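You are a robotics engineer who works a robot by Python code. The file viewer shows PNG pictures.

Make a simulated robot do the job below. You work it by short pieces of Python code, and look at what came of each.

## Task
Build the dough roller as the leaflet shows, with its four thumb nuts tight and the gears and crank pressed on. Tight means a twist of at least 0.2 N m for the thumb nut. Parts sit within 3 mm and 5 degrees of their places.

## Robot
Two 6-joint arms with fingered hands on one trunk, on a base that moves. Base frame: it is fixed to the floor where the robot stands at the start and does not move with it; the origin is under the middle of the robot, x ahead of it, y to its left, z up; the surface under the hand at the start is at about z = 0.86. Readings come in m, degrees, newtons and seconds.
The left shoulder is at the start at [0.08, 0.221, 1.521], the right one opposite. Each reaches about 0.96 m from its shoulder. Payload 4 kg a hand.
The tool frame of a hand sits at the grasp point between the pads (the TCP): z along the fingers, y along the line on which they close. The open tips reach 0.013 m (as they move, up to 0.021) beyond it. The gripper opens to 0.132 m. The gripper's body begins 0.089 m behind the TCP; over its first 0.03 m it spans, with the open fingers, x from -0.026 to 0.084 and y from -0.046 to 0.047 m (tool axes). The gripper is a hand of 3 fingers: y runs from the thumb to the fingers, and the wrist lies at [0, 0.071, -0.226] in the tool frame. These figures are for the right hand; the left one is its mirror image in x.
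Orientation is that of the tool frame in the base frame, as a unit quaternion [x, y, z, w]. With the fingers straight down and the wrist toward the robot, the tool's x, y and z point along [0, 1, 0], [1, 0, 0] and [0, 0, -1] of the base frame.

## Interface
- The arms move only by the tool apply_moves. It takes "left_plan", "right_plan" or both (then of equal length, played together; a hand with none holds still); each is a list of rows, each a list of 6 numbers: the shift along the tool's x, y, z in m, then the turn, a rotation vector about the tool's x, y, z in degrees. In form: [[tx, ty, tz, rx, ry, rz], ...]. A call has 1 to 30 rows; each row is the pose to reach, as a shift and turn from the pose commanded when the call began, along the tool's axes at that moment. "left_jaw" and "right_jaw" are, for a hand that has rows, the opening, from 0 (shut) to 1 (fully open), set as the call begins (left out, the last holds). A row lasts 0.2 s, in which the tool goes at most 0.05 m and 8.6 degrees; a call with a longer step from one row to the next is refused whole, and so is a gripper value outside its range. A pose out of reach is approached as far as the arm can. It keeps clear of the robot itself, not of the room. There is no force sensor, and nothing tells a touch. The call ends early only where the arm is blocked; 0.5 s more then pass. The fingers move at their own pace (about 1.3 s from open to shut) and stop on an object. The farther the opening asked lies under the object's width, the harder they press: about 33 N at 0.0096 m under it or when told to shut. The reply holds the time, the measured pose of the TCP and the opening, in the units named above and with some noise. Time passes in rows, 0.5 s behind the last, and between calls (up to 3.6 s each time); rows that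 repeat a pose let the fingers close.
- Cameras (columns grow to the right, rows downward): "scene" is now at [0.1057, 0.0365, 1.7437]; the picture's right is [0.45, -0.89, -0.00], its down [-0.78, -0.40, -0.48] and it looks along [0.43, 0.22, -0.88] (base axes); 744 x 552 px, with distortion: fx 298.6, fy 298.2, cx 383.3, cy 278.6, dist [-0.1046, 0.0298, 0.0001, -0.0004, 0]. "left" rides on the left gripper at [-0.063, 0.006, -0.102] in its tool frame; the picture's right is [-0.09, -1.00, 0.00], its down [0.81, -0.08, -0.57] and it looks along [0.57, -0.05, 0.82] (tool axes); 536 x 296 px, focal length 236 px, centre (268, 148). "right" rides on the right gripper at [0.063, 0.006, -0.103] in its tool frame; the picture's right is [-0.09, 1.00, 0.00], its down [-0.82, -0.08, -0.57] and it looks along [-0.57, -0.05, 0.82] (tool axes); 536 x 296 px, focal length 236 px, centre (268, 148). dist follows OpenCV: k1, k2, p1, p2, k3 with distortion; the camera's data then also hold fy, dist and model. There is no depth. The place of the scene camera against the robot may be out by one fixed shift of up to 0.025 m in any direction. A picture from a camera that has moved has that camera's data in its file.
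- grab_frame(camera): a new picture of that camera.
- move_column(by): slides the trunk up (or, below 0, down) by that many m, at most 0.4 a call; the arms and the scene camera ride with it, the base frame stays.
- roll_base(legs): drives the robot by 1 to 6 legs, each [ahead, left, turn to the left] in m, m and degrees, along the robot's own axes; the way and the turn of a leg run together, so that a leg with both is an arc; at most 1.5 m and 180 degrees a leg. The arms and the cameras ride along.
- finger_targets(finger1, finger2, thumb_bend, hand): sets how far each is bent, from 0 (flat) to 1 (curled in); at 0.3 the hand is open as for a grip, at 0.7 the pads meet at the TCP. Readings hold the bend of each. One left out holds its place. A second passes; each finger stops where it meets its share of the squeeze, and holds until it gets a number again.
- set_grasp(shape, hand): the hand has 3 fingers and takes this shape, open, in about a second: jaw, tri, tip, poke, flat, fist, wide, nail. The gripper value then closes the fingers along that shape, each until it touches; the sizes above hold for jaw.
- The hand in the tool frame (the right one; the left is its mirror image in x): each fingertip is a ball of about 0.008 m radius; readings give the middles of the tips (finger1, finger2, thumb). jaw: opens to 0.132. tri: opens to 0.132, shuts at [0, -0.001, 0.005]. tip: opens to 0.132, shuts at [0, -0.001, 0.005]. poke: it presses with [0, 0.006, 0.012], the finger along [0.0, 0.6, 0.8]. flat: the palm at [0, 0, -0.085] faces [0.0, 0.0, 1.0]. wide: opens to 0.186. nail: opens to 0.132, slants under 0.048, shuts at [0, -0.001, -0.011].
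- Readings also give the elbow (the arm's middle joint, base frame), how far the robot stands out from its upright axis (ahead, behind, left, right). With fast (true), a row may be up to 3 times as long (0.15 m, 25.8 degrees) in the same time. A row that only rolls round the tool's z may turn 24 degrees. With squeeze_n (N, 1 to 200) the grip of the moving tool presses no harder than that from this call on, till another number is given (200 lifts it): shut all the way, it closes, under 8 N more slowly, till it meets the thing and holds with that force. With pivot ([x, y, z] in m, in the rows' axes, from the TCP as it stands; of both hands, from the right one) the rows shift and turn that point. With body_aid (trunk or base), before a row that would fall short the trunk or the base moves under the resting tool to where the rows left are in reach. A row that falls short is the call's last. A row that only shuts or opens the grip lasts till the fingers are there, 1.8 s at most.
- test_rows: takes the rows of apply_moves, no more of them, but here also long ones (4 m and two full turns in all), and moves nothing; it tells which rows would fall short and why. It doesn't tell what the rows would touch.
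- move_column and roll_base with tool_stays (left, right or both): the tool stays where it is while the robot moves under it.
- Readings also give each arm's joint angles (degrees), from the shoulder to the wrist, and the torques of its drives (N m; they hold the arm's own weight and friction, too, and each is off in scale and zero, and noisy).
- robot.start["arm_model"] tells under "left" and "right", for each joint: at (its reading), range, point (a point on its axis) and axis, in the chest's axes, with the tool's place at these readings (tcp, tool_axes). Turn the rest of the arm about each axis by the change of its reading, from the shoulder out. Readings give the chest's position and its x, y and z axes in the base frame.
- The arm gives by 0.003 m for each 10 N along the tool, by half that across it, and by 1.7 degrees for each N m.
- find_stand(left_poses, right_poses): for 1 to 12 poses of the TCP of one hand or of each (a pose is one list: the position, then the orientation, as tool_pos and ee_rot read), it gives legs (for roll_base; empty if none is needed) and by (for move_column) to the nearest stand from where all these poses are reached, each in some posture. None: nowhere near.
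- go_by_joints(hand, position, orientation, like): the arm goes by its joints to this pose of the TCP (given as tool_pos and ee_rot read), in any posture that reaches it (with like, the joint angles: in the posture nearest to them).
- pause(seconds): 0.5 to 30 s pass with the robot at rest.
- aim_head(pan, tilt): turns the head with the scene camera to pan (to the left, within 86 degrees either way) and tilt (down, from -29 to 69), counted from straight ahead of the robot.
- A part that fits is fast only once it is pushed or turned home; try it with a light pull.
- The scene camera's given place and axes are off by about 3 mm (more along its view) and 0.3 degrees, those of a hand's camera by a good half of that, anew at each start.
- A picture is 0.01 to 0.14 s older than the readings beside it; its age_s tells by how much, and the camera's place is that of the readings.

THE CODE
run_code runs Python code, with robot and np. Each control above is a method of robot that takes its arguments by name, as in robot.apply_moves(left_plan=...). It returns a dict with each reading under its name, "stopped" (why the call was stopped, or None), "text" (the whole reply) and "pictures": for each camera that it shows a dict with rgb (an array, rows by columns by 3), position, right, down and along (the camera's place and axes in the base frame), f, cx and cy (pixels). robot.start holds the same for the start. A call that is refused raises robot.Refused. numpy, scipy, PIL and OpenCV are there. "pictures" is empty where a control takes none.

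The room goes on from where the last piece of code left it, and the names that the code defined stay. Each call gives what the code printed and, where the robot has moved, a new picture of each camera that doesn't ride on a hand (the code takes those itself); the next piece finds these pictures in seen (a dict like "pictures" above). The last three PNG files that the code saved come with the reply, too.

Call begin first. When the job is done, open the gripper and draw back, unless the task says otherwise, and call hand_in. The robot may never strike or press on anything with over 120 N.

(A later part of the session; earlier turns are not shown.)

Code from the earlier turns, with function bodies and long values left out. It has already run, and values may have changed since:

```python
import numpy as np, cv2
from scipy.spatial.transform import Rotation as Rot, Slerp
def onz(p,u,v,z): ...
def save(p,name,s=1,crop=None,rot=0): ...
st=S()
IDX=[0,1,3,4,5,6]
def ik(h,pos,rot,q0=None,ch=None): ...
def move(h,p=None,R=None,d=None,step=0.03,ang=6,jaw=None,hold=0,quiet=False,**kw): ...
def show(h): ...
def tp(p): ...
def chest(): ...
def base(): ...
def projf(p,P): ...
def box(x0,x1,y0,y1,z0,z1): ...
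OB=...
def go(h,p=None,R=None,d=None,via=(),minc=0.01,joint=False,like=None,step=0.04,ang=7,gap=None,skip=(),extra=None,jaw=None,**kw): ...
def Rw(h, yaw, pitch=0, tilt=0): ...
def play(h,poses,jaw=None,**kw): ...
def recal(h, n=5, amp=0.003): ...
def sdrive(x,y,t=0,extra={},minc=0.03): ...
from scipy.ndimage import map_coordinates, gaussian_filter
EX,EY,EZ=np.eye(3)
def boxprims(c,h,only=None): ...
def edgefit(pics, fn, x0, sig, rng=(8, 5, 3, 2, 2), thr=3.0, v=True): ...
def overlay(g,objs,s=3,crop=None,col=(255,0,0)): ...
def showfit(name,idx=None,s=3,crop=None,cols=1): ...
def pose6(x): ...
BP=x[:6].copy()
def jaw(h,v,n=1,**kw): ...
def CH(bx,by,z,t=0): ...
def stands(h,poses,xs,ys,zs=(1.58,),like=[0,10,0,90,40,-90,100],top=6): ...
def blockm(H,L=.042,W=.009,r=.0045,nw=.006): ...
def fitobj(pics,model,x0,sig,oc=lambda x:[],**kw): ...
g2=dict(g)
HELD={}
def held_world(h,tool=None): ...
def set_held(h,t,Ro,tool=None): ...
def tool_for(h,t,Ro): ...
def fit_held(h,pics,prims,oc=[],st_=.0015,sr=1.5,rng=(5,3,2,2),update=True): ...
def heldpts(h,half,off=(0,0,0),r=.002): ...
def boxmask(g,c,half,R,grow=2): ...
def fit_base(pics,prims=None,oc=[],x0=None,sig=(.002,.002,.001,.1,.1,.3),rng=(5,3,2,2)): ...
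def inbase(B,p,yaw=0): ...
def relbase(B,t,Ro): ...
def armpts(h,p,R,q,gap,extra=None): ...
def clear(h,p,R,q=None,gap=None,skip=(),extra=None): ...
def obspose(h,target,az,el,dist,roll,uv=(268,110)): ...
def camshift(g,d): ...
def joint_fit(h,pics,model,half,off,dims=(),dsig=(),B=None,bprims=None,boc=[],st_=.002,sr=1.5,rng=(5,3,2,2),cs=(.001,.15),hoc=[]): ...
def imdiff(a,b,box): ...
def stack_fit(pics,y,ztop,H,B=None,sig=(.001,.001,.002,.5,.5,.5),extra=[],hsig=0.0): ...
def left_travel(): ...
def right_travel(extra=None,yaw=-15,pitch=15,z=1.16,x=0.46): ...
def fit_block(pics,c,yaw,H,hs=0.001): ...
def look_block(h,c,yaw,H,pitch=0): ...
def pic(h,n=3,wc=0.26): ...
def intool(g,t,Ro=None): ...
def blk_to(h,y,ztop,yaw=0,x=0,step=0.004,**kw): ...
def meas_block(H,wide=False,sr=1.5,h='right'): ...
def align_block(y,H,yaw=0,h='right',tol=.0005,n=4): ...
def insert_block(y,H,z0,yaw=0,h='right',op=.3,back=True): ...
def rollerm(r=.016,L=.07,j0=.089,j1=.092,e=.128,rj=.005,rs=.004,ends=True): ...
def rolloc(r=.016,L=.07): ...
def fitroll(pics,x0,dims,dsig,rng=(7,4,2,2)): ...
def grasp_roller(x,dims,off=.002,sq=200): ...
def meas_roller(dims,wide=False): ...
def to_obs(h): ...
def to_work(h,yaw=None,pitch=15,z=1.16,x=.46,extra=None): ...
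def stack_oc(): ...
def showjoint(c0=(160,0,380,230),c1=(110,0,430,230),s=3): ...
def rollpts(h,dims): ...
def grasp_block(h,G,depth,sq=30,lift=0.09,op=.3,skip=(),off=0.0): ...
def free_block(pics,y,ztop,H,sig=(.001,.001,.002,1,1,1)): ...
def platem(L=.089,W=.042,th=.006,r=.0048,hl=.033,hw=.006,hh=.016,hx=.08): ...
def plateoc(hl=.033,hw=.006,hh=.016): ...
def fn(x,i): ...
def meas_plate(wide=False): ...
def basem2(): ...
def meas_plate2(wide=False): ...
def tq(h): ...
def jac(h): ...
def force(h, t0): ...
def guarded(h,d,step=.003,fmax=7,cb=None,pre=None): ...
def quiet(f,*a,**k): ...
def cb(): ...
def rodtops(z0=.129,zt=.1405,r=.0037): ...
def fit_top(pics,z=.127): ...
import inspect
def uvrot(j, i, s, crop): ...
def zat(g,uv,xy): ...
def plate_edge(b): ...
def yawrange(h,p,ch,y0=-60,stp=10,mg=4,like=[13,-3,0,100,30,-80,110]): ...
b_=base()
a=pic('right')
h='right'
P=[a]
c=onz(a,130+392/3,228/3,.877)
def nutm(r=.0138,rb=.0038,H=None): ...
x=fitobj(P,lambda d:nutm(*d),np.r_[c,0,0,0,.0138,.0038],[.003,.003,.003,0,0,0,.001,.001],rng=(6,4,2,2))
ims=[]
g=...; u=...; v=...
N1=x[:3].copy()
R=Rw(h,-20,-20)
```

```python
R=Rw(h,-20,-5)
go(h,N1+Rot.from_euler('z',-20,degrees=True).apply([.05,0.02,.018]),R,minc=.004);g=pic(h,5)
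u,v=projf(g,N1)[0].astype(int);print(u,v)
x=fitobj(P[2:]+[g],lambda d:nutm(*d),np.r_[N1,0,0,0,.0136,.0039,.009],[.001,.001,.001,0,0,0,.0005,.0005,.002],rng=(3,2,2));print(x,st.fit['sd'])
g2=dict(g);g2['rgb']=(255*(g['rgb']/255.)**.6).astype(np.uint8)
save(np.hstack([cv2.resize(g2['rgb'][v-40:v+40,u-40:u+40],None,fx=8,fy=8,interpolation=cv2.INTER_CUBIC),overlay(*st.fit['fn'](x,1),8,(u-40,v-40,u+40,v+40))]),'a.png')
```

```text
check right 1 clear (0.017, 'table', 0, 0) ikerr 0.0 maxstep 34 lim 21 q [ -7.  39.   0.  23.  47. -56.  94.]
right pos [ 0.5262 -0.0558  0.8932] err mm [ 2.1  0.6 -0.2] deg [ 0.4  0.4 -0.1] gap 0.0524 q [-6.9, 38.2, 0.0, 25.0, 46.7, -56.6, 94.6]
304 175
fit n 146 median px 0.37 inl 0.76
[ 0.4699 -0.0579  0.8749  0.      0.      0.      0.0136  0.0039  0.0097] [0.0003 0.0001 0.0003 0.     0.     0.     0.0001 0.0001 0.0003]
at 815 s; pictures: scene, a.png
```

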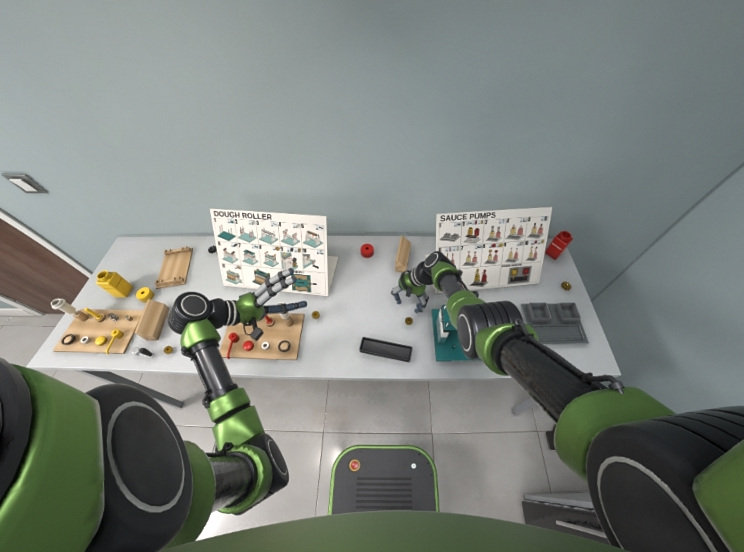

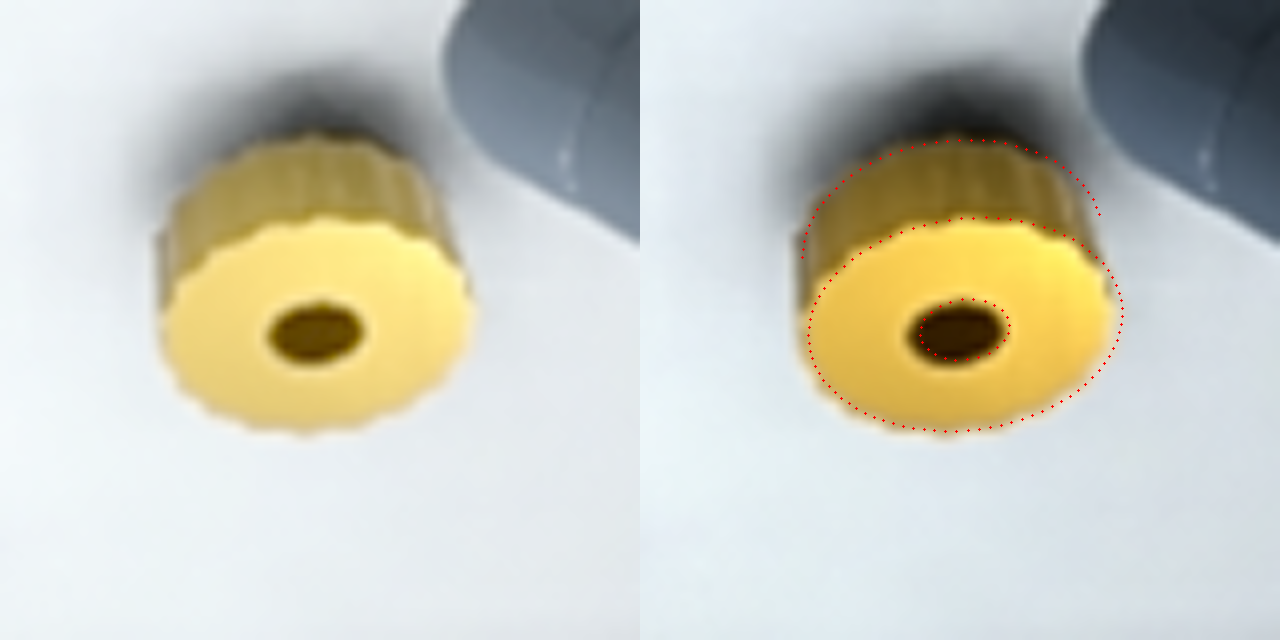

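```python
src='''
NM=nutm(.0136,.0039,.0098)
NOC=[([0,0,-.005],[.0095,.0095,.0048])]
NT=np.array([0,.0013,.0015])   # nut top centre in the tool frame
def fit_nut(pics,c,zs=.0005,rng=(7,5,3,2,2)):
    return edgefit(pics,lambda x,i:(pics[i],[(NM,Rot.identity(),x,[])]),c,[.004,.004,zs],rng=rng,v=False)
def findnut(g,c,w=45):
    u,v=projf(g,c)[0];im=g['rgb'].astype(float);m=((im[...,0]-im[...,2])>25)&((im[...,1]-im[...,2])>15)&(im[...,0]>=im[...,1]-8)
    m=cv2.morphologyEx(m.astype(np.uint8),cv2.MORPH_CLOSE,np.ones((7,7),np.uint8));n,lab,s,ce=cv2.connectedComponentsWithStats(m)
    k=[i for i in range(1,n) if s[i,4]>150];i=min(k,key=lambda i:np.hypot(*(ce[i]-[u,v])));assert np.hypot(*(ce[i]-[u,v]))<w
    p=onz(g,*ce[i],c[2]-.004);p[2]=c[2];return p
def grasp_nut(h,c,yaw,sq=15,skip=()):
    R=Rw(h,yaw,0);c=np.array(c,float);c[2]=.875
    go(h,c+[0,0,.045],R,jaw=.3,gap=.04,skip=skip);a=pic(h);c=fit_nut([a],findnut(a,c));print('nut',c)
    go(h,c-R.apply(NT)+[0,0,.017],R,step=.015,minc=0,skip=skip);a=pic(h);c=fit_nut([a],c)
    d=intool(a,c)-NT;print('off',(d*1e3).round(1));d[2]=.0115
    move(h,d=R.apply(d),step=.006,hold=1,quiet=True);a=pic(h);c=fit_nut([a],c)
    d=intool(a,c)-NT;print('off',(d*1e3).round(1));assert np.linalg.norm(d[:2])<.004 and .003<d[2]<.008
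    move(h,d=R.apply(d),step=.003,hold=1)
    a=pic(h);c=fit_nut([a],c);print('final in tool',(intool(a,c)*1e3).round(1));im=overlay(*st.fit['fn'](c,0),5,(200,80,340,200))
    jaw(h,0,squeeze_n=sq);print('gap',st.r[h+'_finger_gap'],st.r[h+'_fingertips'])
    HELD[h]=(NT.copy(),R.inv())
    move(h,d=[0,0,.016],step=.008,quiet=True);move(h,d=[0,0,.05],step=.02);b=pic(h)
    fit_held(h,[b],NM,sr=[2,2,0],rng=(5,3,2,2));print(HELD[h][0],st.r[h+'_finger_gap'])
    save(np.hstack([im,overlay(*st.fit['fn'](st.fit['x'],0),5,(200,80,340,200))]),'a.png')
'''
open('h24.py','w').write(src);exec(src)
go(h,N1+[.03,0,.05],Rw(h,-20,0),minc=.004,step=.015)
grasp_nut(h,N1,-20)
```

```text
check right 3 clear (0.028, 'table', 0, 0) ikerr 0.0 maxstep 14 lim 37 q [ -8.  23.   0.  57.  39. -64. 106.]
right pos [ 0.5002 -0.0577  0.9249] err mm [-0.1  0.4 -0.5] deg [0.7 0.1 0.1] gap 0.0524 q [-8.0, 21.8, 0.0, 59.0, 39.3, -65.1, 106.2]
check right 1 clear (0.029, 'drip', 9, 0) ikerr 0.0 maxstep 6 lim 50 q [ -9.  17.   0.  65.  38. -65. 108.]
right pos [ 0.4712 -0.0565  0.9211] err mm [0.9 1.6 1.1] deg [0.6 0.1 0.1] gap 0.039 q [-8.6, 16.6, 0.0, 65.9, 38.7, -66.0, 107.9]
nut [ 0.4706 -0.0574  0.8753]
check right 2 clear (0.014, 'drip', 9, 1) ikerr 0.0 maxstep 5 lim 52 q [ -9.  19.   0.  57.  40. -61. 104.]
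right pos [ 0.4721 -0.0558  0.8944] err mm [1.  0.4 0.6] deg [0.6 0.1 0.1] gap 0.0402 q [-8.8, 18.4, 0.0, 58.8, 40.4, -61.8, 104.3]
off [-0.4  1.3 16.9]
off [ 0.1 -0.8  5.3]
right pos [ 0.471  -0.057   0.8766] err mm [ 0.4 -0.5 -0.4] deg [0.6 0.3 0.1] gap 0.0402 q [-8.8, 19.5, 0.0, 54.0, 41.7, -59.1, 101.5]
final in tool [0.3 1.5 1.6]
gap 0.0197 [[0.0121, 0.019, 0.0043], [-0.0119, 0.0177, 0.0054], [-0.0001, -0.0159, 0.0031]]
right pos [ 0.4701 -0.057   0.9431] err mm [-0.5 -0.5  0.1] deg [0.1 0.1 0.1] gap 0.0194 q [-8.9, 15.7, 0.0, 71.1, 37.1, -69.2, 111.0]
fit n 45 median px 0.28 inl 0.98
held change mm [-0.08  2.16  0.25] deg [ 0.25 -0.94  0.  ] sd [0.35 0.13 0.65 1.24 0.8  0.  ]
[-0.0001  0.0035  0.0018] 0.0194
at 823 s; pictures: scene, a.png
```

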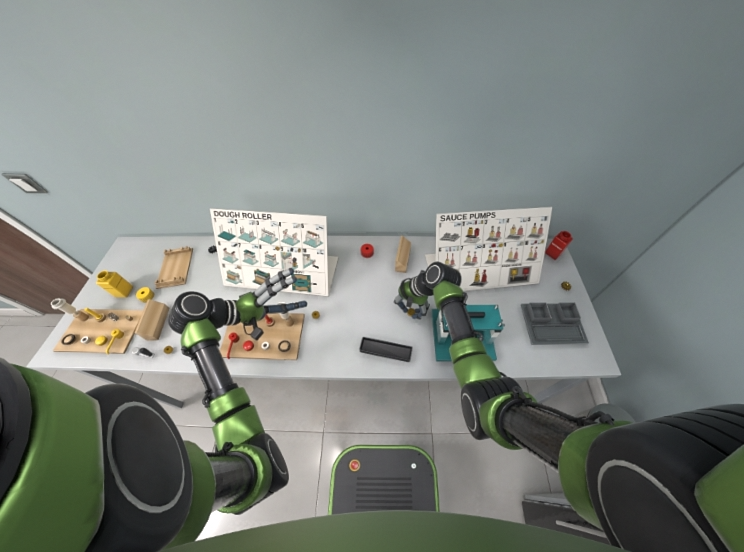

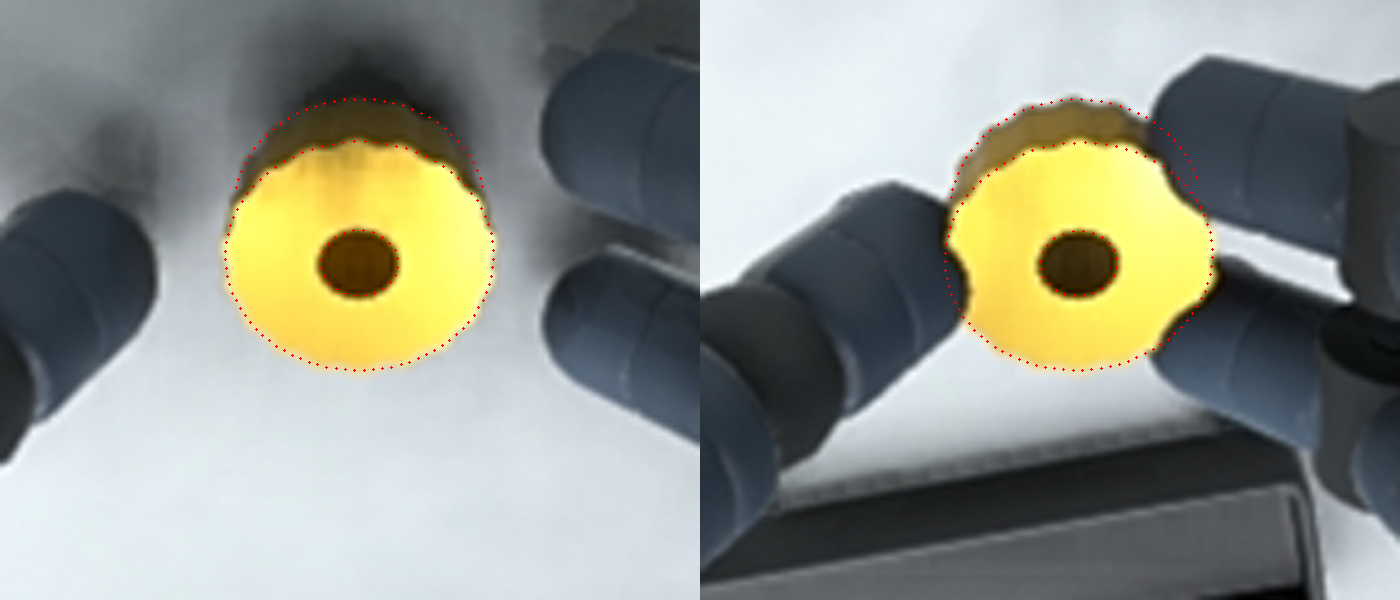

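```python
def rodw(sx,sy,z=.1415): return inbase(BP,[sx*.03,sy*.08,z])[0]
for sx,sy in((-1,1),(1,1),(-1,-1),(1,-1)):
    print(sx,sy,yawrange('right',rodw(sx,sy,.15),chest(),y0=-40))
def obs_ok(p,R,rod,yaws,like=[-40,5,0,80,30,-50,-50]):
    q,e=ik('left',p,R,like);X2,r2=armpts('left',p,R,q,.132);w=9
    for y in yaws:
        Rr=Rw('right',y);qr,_=ik('right',rod,Rr,[0,10,0,90,30,-80,110]);X,r=armpts('right',rod,Rr,qr,.04)
        w=min(w,(np.linalg.norm(X[:,None]-X2[None],axis=2)-r[:,None]-r2[None]).min())
    return round(e,1),q.round(0).tolist(),round(w,3),clear('left',p,R,q,.132,skip=('other',))
for az in(-20,-35,-50):
  for dist in(.21,.24):
    p,R=obspose('left',rodw(-1,1),az,3,dist,90,uv=(268,60));print(az,dist,p,obs_ok(p,R,rodw(-1,1,.145),range(-80,21,20)))
```

```text
-1 1 ([10, -70], [-2, -4, 0, 94, 12, -109, 88], [4, 8, 0, 108, 41, -66, 161])
1 1 ([10, -70], [-2, 5, 0, 82, 13, -106, 86], [4, 18, 0, 98, 41, -65, 161])
-1 -1 ([-10, -90], [19, -1, 0, 91, 13, -109, 86], [25, 11, 0, 106, 41, -67, 160])
1 -1 ([0, -90], [17, 7, 0, 76, 12, -110, 78], [22, 22, 0, 95, 40, -65, 162])
-20 0.21 [ 0.3432 -0.0726  1.0203] (0.0, [-29.0, -14.0, 0.0, 92.0, 29.0, -37.0, -45.0], np.float64(0.032), (0.053, 'drip', 18))
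-20 0.24 [ 0.3204 -0.0532  1.0217] (0.0, [-28.0, -18.0, 0.0, 96.0, 31.0, -37.0, -47.0], np.float64(0.06), (0.056, 'drip', 18))
-35 0.21 [ 0.3679 -0.0629  1.0203] (0.0, [-17.0, -5.0, 0.0, 85.0, 45.0, -54.0, -74.0], np.float64(0.03), (0.053, 'drip', 18))
-35 0.24 [ 0.3509 -0.0382  1.0217] (0.0, [-14.0, -9.0, 0.0, 88.0, 46.0, -57.0, -77.0], np.float64(0.059), (0.054, 'drip', 18))
-50 0.21 [ 0.3943 -0.0598  1.0203] (0.0, [-11.0, 7.0, 0.0, 71.0, 49.0, -68.0, -91.0], np.float64(0.031), (0.053, 'drip', 18))
-50 0.24 [ 0.3843 -0.0316  1.0217] (0.0, [-8.0, 4.0, 0.0, 74.0, 49.0, -71.0, -93.0], np.float64(0.058), (0.054, 'drip', 18))
at 823 s; pictures: none, as the robot has not moved
```

```python
h='right'
OB['rods']=box(.380,.466,-.331,-.151,.86,1.02)
rod=rodw(-1,1)
go(h,d=[0,0,1.075-st.cmd[h][0][2]])
go(h,rod+[0,0,.04],Rw(h,-20),via=[(rod+[0,0,.06],Rw(h,-20))])
p,R=obspose('left',rod,-35,3,.22,90,uv=(268,60))
go('left',p,R,via=[(p+[-.02,.05,.08],R)])
recal('left');recal('right')
a=pic('right');b=pic('left')
save(a,'a.png',2);save(b,'b.png',4,(150,0,390,200),-1)
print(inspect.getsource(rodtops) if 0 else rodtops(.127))
```

```text
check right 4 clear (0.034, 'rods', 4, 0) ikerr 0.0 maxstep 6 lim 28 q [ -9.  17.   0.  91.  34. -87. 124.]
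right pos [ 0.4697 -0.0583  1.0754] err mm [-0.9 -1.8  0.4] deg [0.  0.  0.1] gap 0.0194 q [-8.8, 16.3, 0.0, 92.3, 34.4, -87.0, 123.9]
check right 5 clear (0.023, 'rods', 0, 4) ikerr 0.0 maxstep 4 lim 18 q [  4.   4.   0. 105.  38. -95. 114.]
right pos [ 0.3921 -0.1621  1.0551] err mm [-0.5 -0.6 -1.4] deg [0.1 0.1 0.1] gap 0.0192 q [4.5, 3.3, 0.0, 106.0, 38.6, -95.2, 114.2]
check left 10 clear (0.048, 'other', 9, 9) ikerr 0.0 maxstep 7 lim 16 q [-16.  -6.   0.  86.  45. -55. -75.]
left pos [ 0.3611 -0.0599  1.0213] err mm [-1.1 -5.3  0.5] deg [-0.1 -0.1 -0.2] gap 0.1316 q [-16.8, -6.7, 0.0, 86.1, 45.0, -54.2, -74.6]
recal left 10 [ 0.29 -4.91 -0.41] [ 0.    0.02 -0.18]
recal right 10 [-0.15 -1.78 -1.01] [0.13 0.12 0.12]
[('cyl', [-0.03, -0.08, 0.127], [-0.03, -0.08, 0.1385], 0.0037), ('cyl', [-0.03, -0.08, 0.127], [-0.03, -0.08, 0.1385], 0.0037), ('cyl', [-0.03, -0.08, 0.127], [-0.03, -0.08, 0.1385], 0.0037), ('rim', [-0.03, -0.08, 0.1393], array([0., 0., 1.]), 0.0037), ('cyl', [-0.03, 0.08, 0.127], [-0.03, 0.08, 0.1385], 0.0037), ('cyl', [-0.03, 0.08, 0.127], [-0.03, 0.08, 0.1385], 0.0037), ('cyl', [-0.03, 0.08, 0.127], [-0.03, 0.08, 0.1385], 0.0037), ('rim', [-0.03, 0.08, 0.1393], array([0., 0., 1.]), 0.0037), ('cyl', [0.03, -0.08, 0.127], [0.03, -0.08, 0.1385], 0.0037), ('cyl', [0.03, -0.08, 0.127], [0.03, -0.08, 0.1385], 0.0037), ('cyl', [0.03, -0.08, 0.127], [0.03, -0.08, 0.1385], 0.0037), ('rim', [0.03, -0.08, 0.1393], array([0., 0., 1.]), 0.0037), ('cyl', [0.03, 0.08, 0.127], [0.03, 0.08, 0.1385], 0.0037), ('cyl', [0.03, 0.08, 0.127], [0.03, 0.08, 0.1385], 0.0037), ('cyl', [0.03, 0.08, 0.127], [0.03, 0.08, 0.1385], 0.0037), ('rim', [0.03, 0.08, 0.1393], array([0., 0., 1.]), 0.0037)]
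at 835 s; pictures: scene, a.png, b.png
```

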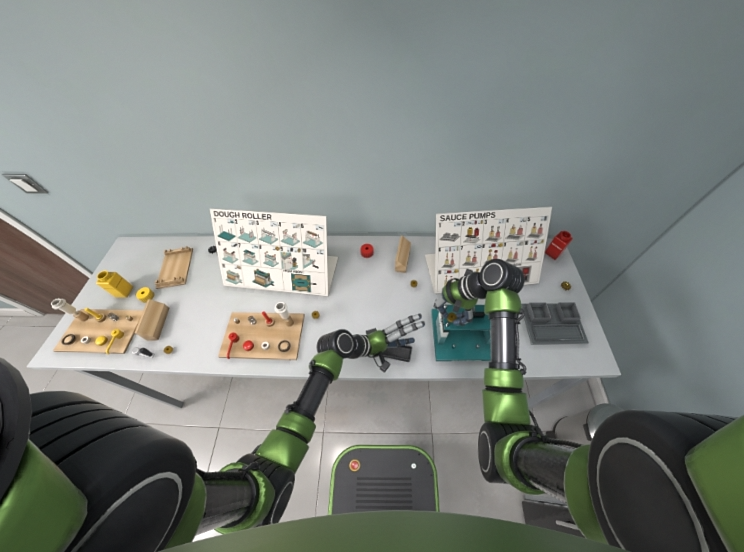

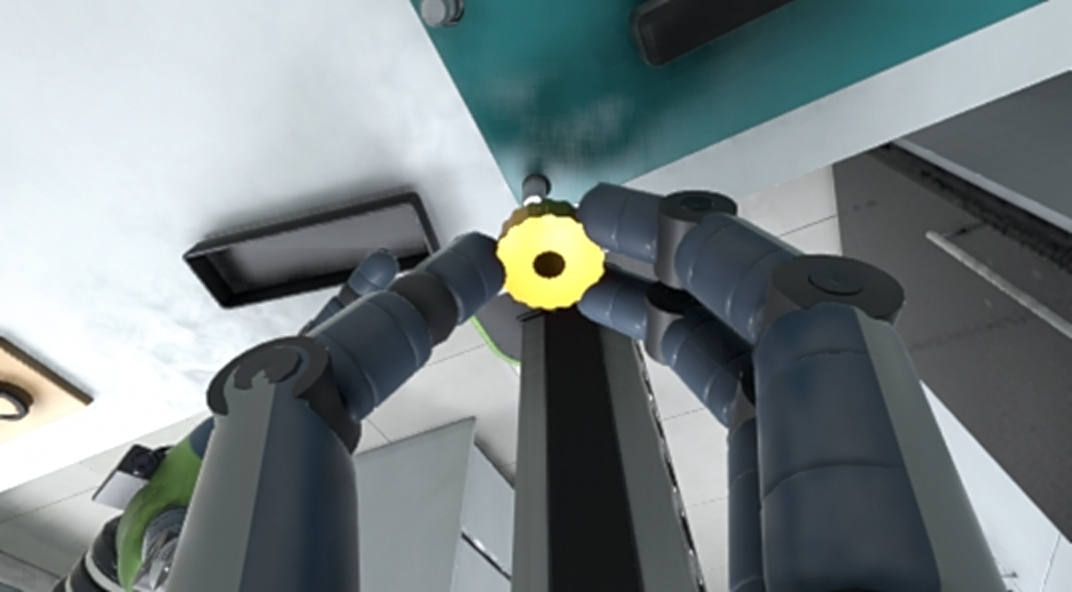

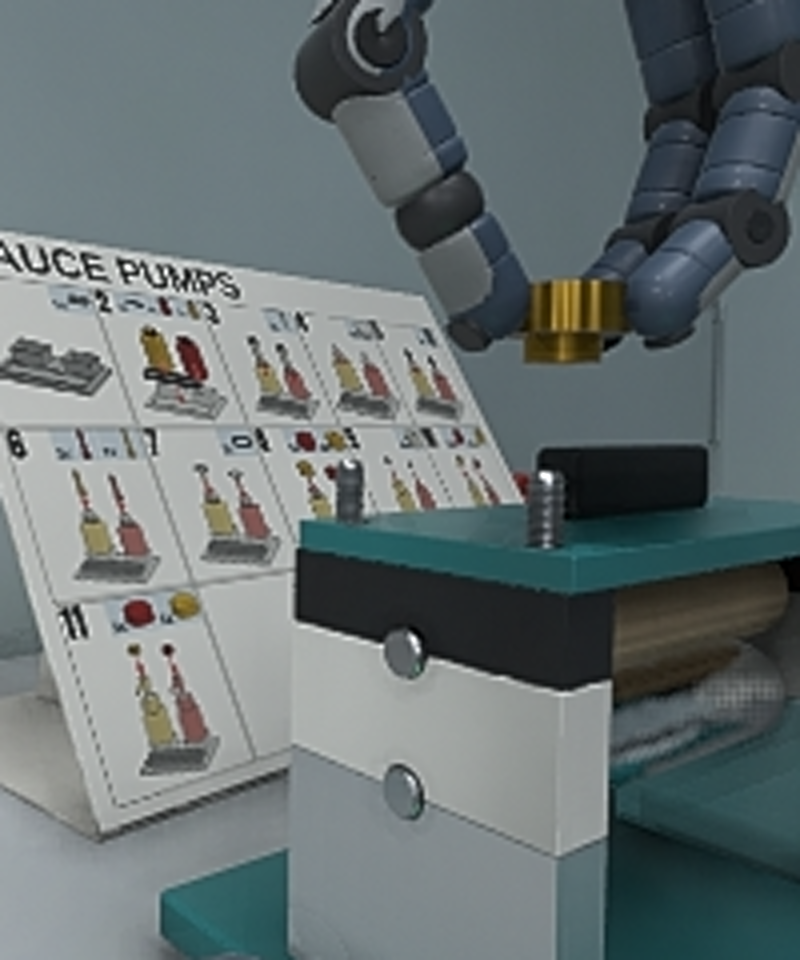

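```python
src='''
def nutfull(): return NM+[('cyl',[0,0,-.0105],[0,0,-.0155],.008),('cyl',[0,0,-.0105],[0,0,-.0155],.008),('rim',[0,0,-.016],-EZ,.008),('rim',[0,0,0],EZ,.0136),('cyl',[0,0,-.001],[0,0,-.009],.0137)]
NOC=[([0,0,-.005],[.0128,.0128,.0049],Rot.from_euler('z',a,degrees=True)) for a in (0,)]
NOC=[([0,0,-.005],[.0133,.0035,.0049],Rot.from_euler('z',a,degrees=True)) for a in range(0,180,30)]
DONE={}  # rods with nuts: height of nut top
def rodprims(skip=None):
    P=[]
    for sx in(-1,1):
        for sy in(-1,1):
            if (sx,sy) in DONE or (sx,sy)==skip: continue
            c=np.array([sx*.03,sy*.08,0]);P+=[('cyl',c+[0,0,.126],c+[0,0,.139],.0038)]*2
    return P
def topprims():
    P=[('sil',)+p[1:] for p in boxprims([0,0,-.004],[.089,.042,.004]) if abs(p[1][2]-p[2][2])<1e-9]
    return P+[('circ',[a*.08,b*.03,0],EZ,.0046) for a in(-1,1) for b in(-1,1)]+[('sil',)+p[1:] for p in boxprims([0,0,.009],[.0345,.0067,.009])]
PO=np.zeros(3)
def meas_nut(rodk,wide=False,on=False,guess=None,pics=None,v=True,po=.0002,sr=1.):
    global PO
    pics=pics or [pic('right'),pic('left')];st.pp=pics;RB,tB=pose6(BP)
    t0,R0=held_world('right',pics[0]['tool']) if guess is None else (np.array(guess),Rot.identity())
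    def fn(x,i):
        g=camshift(pics[i],x[9+6*i:15+6*i]);R=R0*Rot.from_rotvec(np.radians(x[3:6]));t=t0+x[:3]
        Rp=RB*Rot.from_euler('z',-90+x[8],degrees=True);tp_=tB+RB.apply([x[6],x[7],.125])
        def oc(Rf,tf):
            o=[(Rf.inv().apply(t+R.apply([0,0,-.008])-tf),[.015,.015,.009],Rf.inv()*R),(Rf.inv().apply(tp_+[0,0,.009]-tf),[.0345,.0067,.009],Rf.inv()*Rp)]
            for (sx,sy),z in DONE.items():
                if (sx,sy)!=rodk:o.append((Rf.inv().apply(tB+RB.apply([sx*.03,sy*.08,z-.008])-tf),[.0145,.0145,.009],Rf.inv()*RB))
            return o
        roc=[([a*.08,b*.03,.008],[.004,.004,.008]) for a in(-1,1) for b in(-1,1)]
        objs=[(nutfull(),R,t,NOC),(topprims(),Rp,tp_,oc(Rp,tp_)+roc)];rp=rodprims()
        if rp: objs.append((rp,RB,tB,oc(RB,tB)))
        return g,objs
    x=edgefit(pics,fn,np.r_[np.zeros(6),PO,np.zeros(6*len(pics))],np.r_[[.002]*3,sr,sr,0,po,po,po*300,np.tile([.0012]*3+[.12]*3,len(pics))],rng=(8,5,3,2,2) if wide else (4,2,2),v=False)
    t=t0+x[:3];R=R0*Rot.from_rotvec(np.radians(x[3:6]));c=np.array([rodk[0]*.03,rodk[1]*.08,0])
    top=RB.inv().apply(t-tB)-c;bot=RB.inv().apply(t+R.apply([0,0,-.016])-tB)-c;ax=RB.inv().apply(R.apply(EZ))
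    if v:print('top',(top*1e3).round(2),'bot',(bot*1e3).round(2),'tilt',np.degrees(ax[:2]).round(1),'PO',(x[6:9]*[1e3,1e3,1]).round(2),'cams',(x[9:].reshape(-1,6)[:,:3]*1e3).round(1).tolist(),'inl %.2f'%np.mean(np.abs(st.fit['r'])<.7))
    st.nx=x;return t,R,top,bot
def shownut(name='a.png',over=True,s=5):
    f=st.fit;ims=[]
    for i,g in enumerate(f['pics']):
        g2,objs=f['fn'](f['x'],i);u,v=projf(g2,objs[0][2]-[0,0,.012])[0].astype(int);w=70 if g['h']=='right' else 50;ss=s if g['h']=='right' else 7
        v=max(v,w);im=overlay(g2,objs if over else [],ss,(u-w,v-w,u+w,v+w));ims.append(im if g['h']=='right' else np.rot90(im,-1))
    save(np.hstack(ims),name)
'''
open('h25.py','w').write(src);exec(src)
K_=(-1,1)
t,Ro,top,bot=meas_nut(K_,True,po=.001,sr=1.5);shownut();showjoint((100,0,400,230),(130,0,400,230))
import shutil;shutil.copy('a.png','b.png');shownut()
```

```text
top [ -0.84  -3.99 180.41] bot [ -0.83  -4.12 164.41] tilt [-0.   0.5] PO [-0.67 -0.5   0.09] cams [[-1.1, 1.0, 0.1], [-0.9, -0.6, 0.3]] inl 0.89
at 835 s; pictures: b.png, a.png
```

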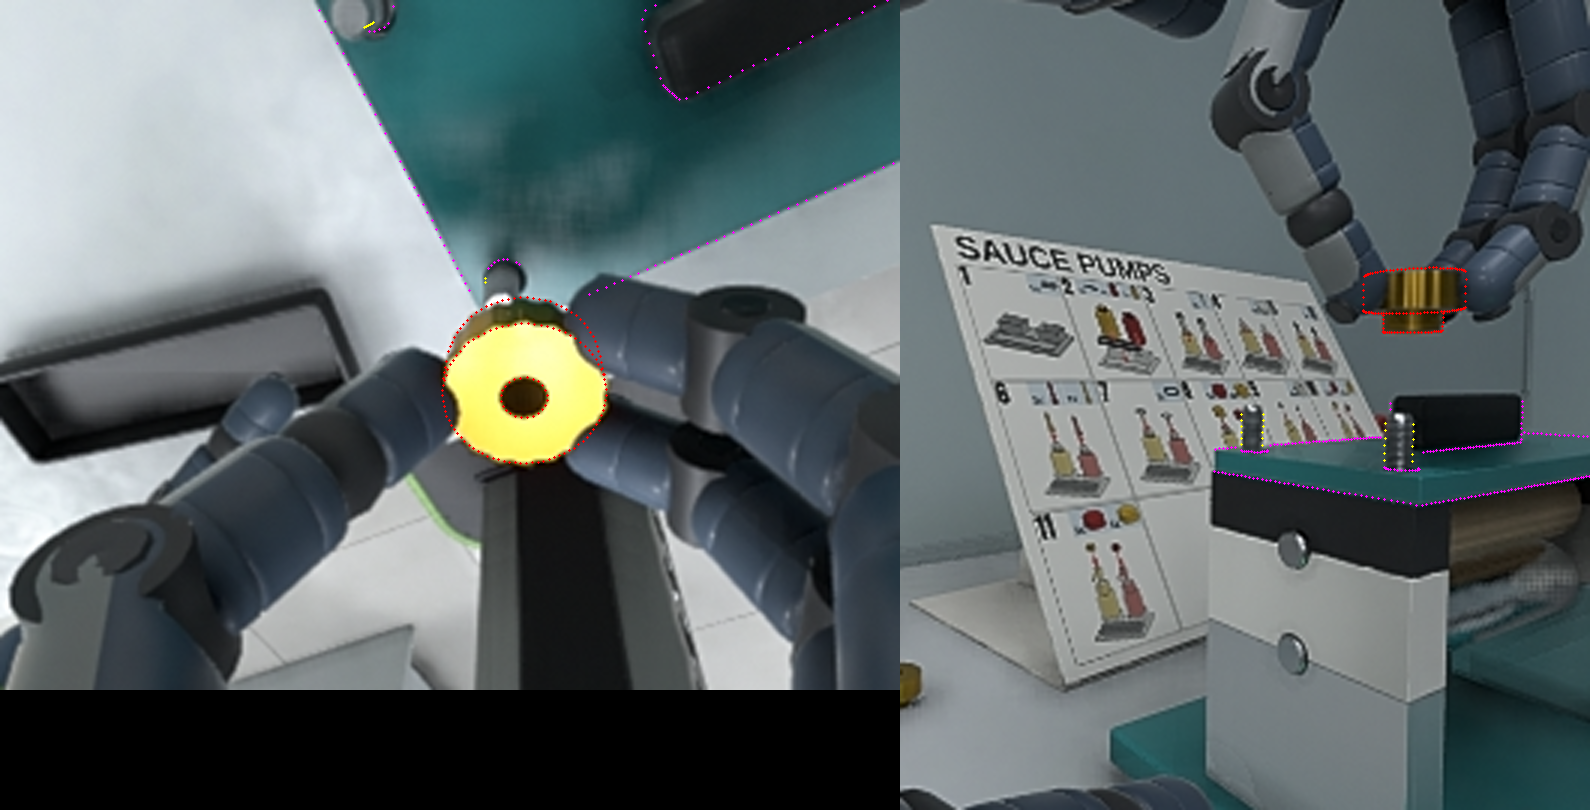

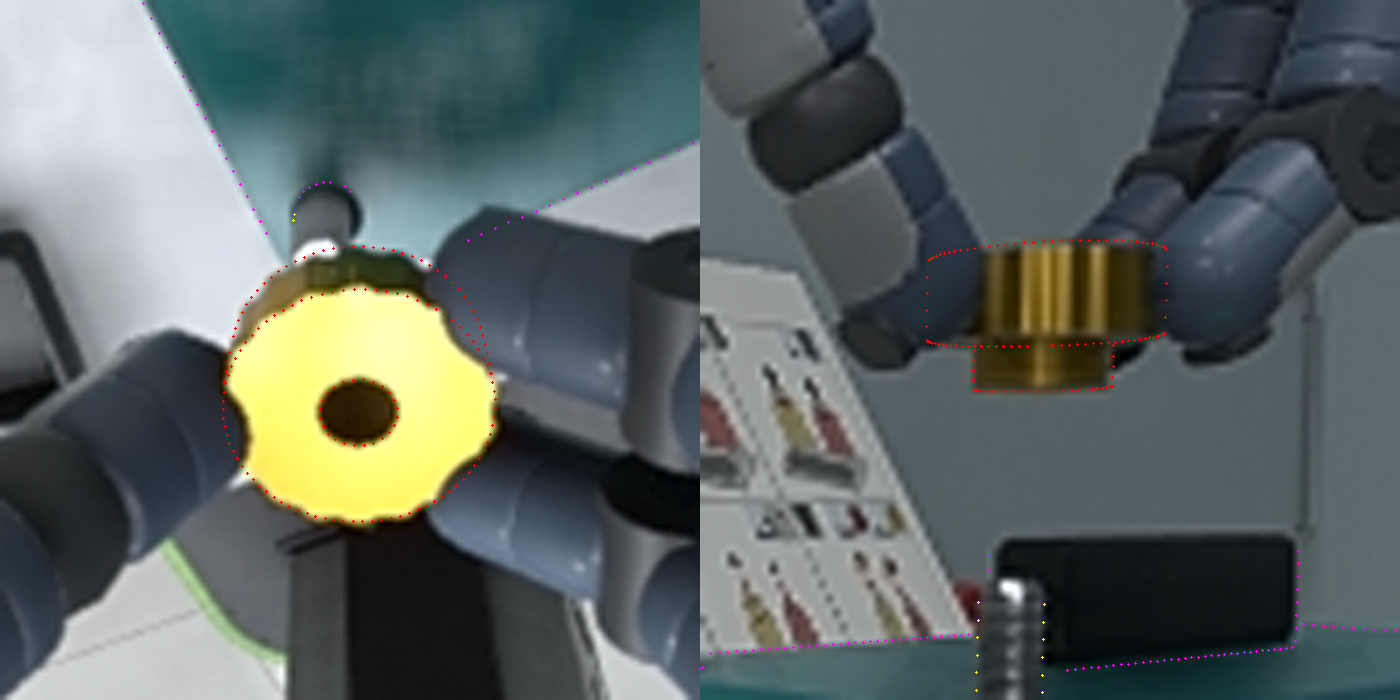

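```python
PO=st.nx[6:9].copy()
src='''
def nut_align(K_,zb=.1445,n=4,tol=.00035):
    for i in range(n):
        t,Ro,top,bot=meas_nut(K_,wide=i==0)
        e=np.hypot(*bot[:2])
        if i>0 and e<tol and abs(bot[2]-zb)<.001: break
        move('right',d=[-bot[0],-bot[1],zb-bot[2]],step=.006,hold=1,quiet=True)
    set_held('right',t,Ro);shownut();return bot
'''
open('h26.py','w').write(src);exec(src)
bot=nut_align(K_)
r=guarded(h,[0,0,-.008],.001,4)
t,Ro,top,bot=meas_nut(K_,wide=True);shownut('b.png',False)
```

```text
top [ -0.84  -4.03 180.44] bot [ -0.8   -4.08 164.44] tilt [-0.2  0.2] PO [-0.68 -0.53  0.09] cams [[-1.1, 0.9, 0.2], [-0.9, -0.6, 0.3]] inl 0.88
top [ -0.74  -0.4  159.98] bot [ -0.81  -0.35 143.98] tilt [ 0.3 -0.2] PO [-0.51 -0.49  0.08] cams [[-0.6, -0.4, 1.3], [-0.9, -0.4, 0.4]] inl 0.89
top [  0.36  -0.1  161.02] bot [  0.31  -0.03 145.02] tilt [ 0.2 -0.3] PO [-0.49 -0.5   0.08] cams [[-0.6, 0.0, 0.7], [-1.1, -0.3, 0.5]] inl 0.89
    1.0 mm  F [-0. -0. -0.] lag 2.0 gap 0.0178 
    2.0 mm  F [ 0.   0.2 -0.2] lag 0.7 gap 0.0178 
    3.0 mm  F [-0.   0.1  0.1] lag 0.7 gap 0.0178 
    4.0 mm  F [-0.  -0.4  0.2] lag 1.5 gap 0.0178 
    5.0 mm  F [ 0.3  0.4 -1.2] lag 2.1 gap 0.0178 
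    6.0 mm  F [ 0.3  0.3 -0.1] lag 1.5 gap 0.0178 
    7.0 mm  F [ 0.1  0.5 -0.1] lag 1.1 gap 0.0178 
    8.0 mm  F [-0.4  0.4  0.5] lag 1.2 gap 0.0178 
top [  0.22   0.25 153.11] bot [  0.03   0.37 137.11] tilt [ 0.7 -0.4] PO [-0.46 -0.48  0.09] cams [[-0.7, 0.0, 1.0], [-0.9, -0.4, 0.5]] inl 0.89
at 841 s; pictures: scene, a.png, b.png
```

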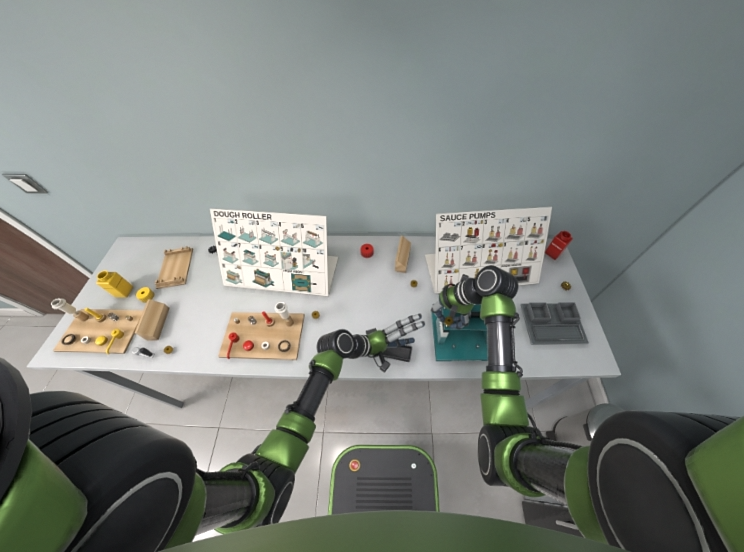

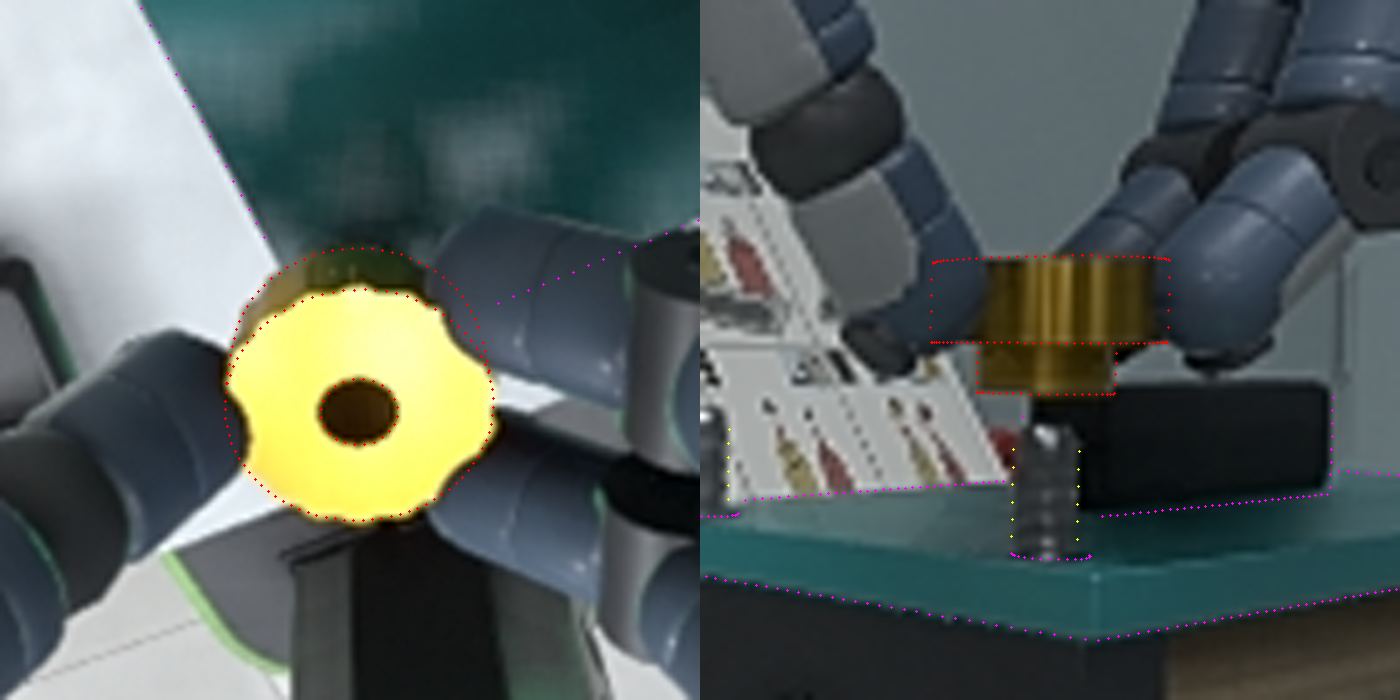

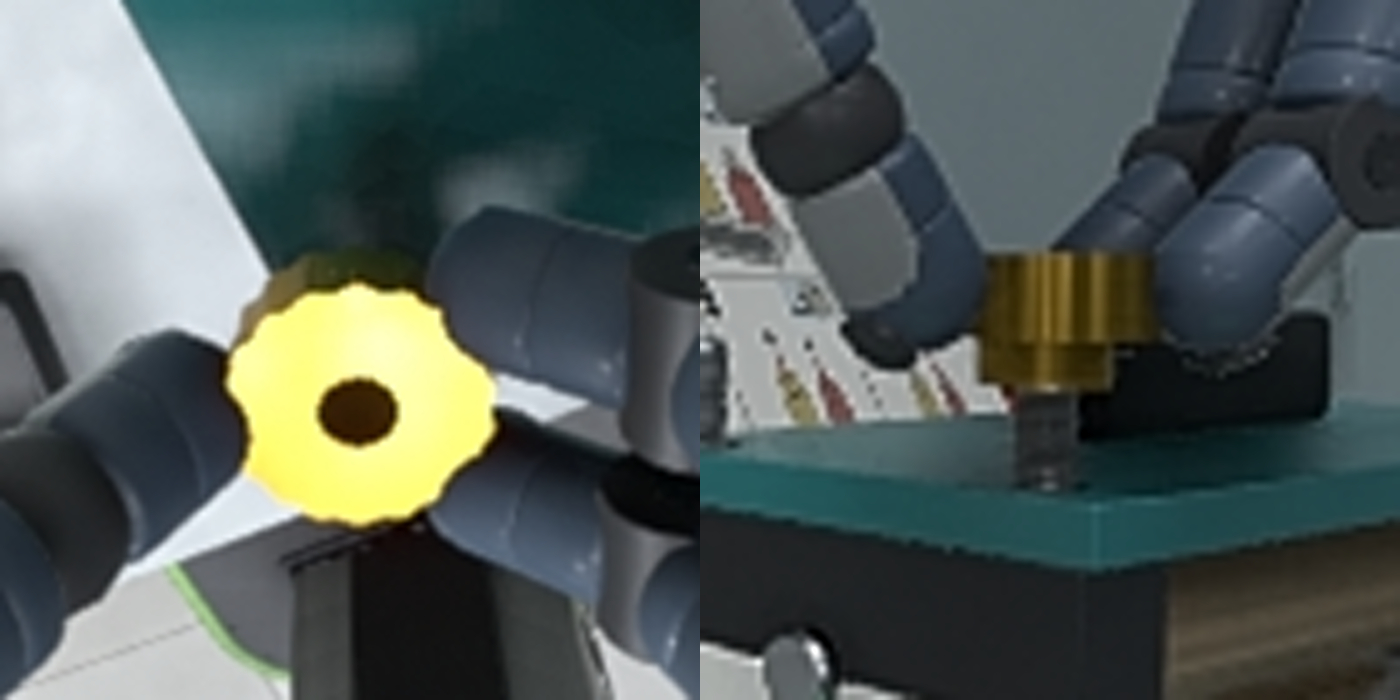

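```python
r=guarded(h,[0,0,-.012],.001,4)
t,Ro,top,bot=meas_nut(K_,wide=True);shownut('b.png',False);print(intool(st.pp[0],t-st.nx[9:12])*1e3,st.r['right_fingertips'])
```

```text
1.0 mm  F [-0. -0. -0.] lag 2.4 gap 0.0178 
    2.0 mm  F [ 0.2  1.  -0.7] lag 1.1 gap 0.0178 
    3.0 mm  F [-0.1  0.7 -0. ] lag 0.4 gap 0.0178 
    4.0 mm  F [ 0.1  1.1 -0.2] lag 1.3 gap 0.0178 
    5.0 mm  F [ 0.3  1.2 -0.5] lag 0.2 gap 0.0178 
    6.0 mm  F [ 0.2  1.2 -0.3] lag 1.2 gap 0.0178 
    7.0 mm  F [0.  1.2 0. ] lag 3.4 gap 0.0187 
    8.0 mm  F [ 0.3  1.1 -0.9] lag 1.1 gap 0.0187 
    9.0 mm  F [ 0.3  1.6 -1.8] lag 2.5 gap 0.0193 
   10.0 mm  F [-1.9  1.2  0.4] lag 3.3 gap 0.0193 
   11.0 mm  F [-1.3  0.7  2. ] lag 4.0 gap 0.0194 
   12.0 mm  F [-3.2  0.5  4.2] lag 2.8 gap 0.0193 
top [ -0.49   0.44 144.2 ] bot [ -0.73   0.5  128.21] tilt [ 0.9 -0.2] PO [-0.58 -0.51  0.09] cams [[-0.9, 0.1, 0.9], [-0.8, -0.6, 0.5]] inl 0.89
[0.0781 3.1394 0.1147] [[0.0118, 0.0176, 0.0048], [-0.012, 0.0175, 0.0049], [0.001, -0.0154, 0.0041]]
at 847 s; pictures: scene, b.png
```

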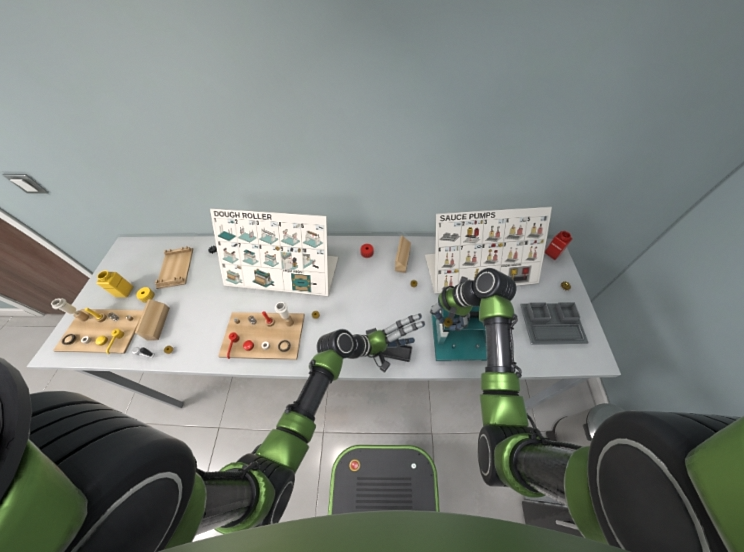

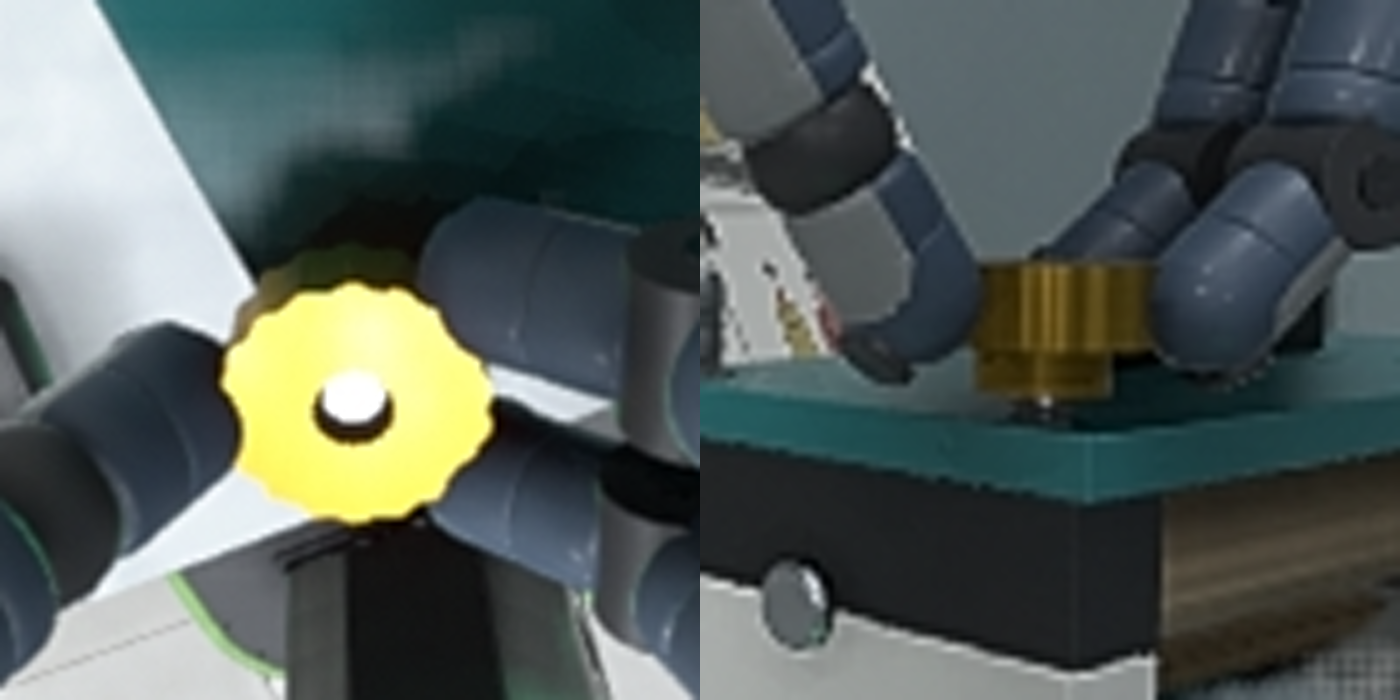

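```python
src='''
def lobes(g,t,n=None):
    # outline radius of the nut top against angle (world), and its lobe phase
    ang=np.radians(np.arange(0,360,1.5));rr=np.arange(.0105,.0165,.0001)
    P=t+np.stack([np.outer(np.cos(ang),rr),np.outer(np.sin(ang),rr),np.zeros((len(ang),len(rr)))],-1);uv=projf(g,P.reshape(-1,3))
    im=g['rgb'].astype(float);Y=map_coordinates(im[...,0]-.5*im[...,2],[uv[:,1],uv[:,0]],order=1).reshape(len(ang),-1)
    inn=np.median(Y[:,:8],axis=1)[:,None];out=Y[:,-8:].mean(1)[:,None];f=np.clip((Y-out)/np.maximum(inn-out,1),0,1);r=rr[0]+f.sum(1)*.0001
    ok=(r>.0125)&(r<.0147)&((inn-out)[:,0]>15)&(inn[:,0]>np.percentile(inn,70)*.6)
    r=r-gaussian_filter(np.where(ok,r,0),8,mode='wrap')/np.maximum(gaussian_filter(ok*1.,8,mode='wrap'),1e-3)
    C={k:np.sum(r[ok]*np.exp(1j*k*ang[ok]))/max(1,ok.sum())*2 for k in ([n] if n else range(10,25))}
    k=max(C,key=lambda k:abs(C[k]));return k,round(np.degrees(np.angle(C[k]))/k,1),round(abs(C[k])*1e3,2)
def yaw_of(h):
    x=st.cmd[h][1].apply([1,0,0]);return np.degrees(np.arctan2(x[1],x[0]))
def twist(h,dy,dz=0,ang=7,piv=(0,.003,0),hold=0,**kw):
    p0,R0=st.cmd[h];c=p0+R0.apply(piv);n=max(1,int(np.ceil(abs(dy)/ang)));ps=[]
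    for i in range(1,n+1):
        Q=Rot.from_euler('z',dy*i/n,degrees=True);ps.append((c+Q.apply(p0-c)+[0,0,dz*i/n],Q*R0))
    return play(h,ps+[ps[-1]]*hold,**kw)
def wrench(h,t0):
    J=jac(h);return -np.linalg.solve(J.T,(tq(h)-t0)[IDX])
def nutstate(K_,z):
    t,Ro,top,bot=meas_nut(K_,guess=rodw(*K_,z),v=False,sr=.5);g=st.fit['fn'](st.nx,0)[0]
    it=intool(st.pp[0],t-st.nx[9:12]);lb=lobes(g,t)
    print('yaw %.0f'%yaw_of('right'),'top',(top*1e3).round(2),'in tool',(it*1e3).round(1),'lobes',lb,'gap',st.r['right_finger_gap']);return top[2],it,lb
'''
open('h27.py','w').write(src);exec(src)
z,it,lb=nutstate(K_,.1442)
move(h,d=[0,0,.0005],quiet=True)
twist(h,-27,-.0001,ang=5);z,it,lb=nutstate(K_,z);print(tq(h))
twist(h,-27,-.0001,ang=5);z,it,lb=nutstate(K_,z);print(tq(h));show(h)
shownut('b.png',False)
```

```text
yaw -20 top [ -0.48   0.44 144.27] in tool [0.1 3.1 0. ] lobes (18, np.float64(-3.4), np.float64(0.19)) gap 0.0193
yaw -47 top [ -0.41   0.55 144.14] in tool [-0.3  3.4  1. ] lobes (18, np.float64(-8.8), np.float64(0.18)) gap 0.0196
[-0.71 11.82 -2.4   7.24  0.11  1.37 -0.33]
yaw -74 top [ -0.15   0.71 144.01] in tool [-0.2  3.1  1. ] lobes (18, np.float64(4.6), np.float64(0.16)) gap 0.0196
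[-0.63 10.3  -2.34  7.32 -0.05  1.11 -0.16]
right pos [ 0.3966 -0.1597  1.0189] err mm [0.7 1.2 2.5] deg [ 0.2  0.1 -0.2] gap 0.0196 q [-3.0, -3.7, 0.0, 107.4, 9.4, -64.6, 166.3]
at 851 s; pictures: scene, b.png
```

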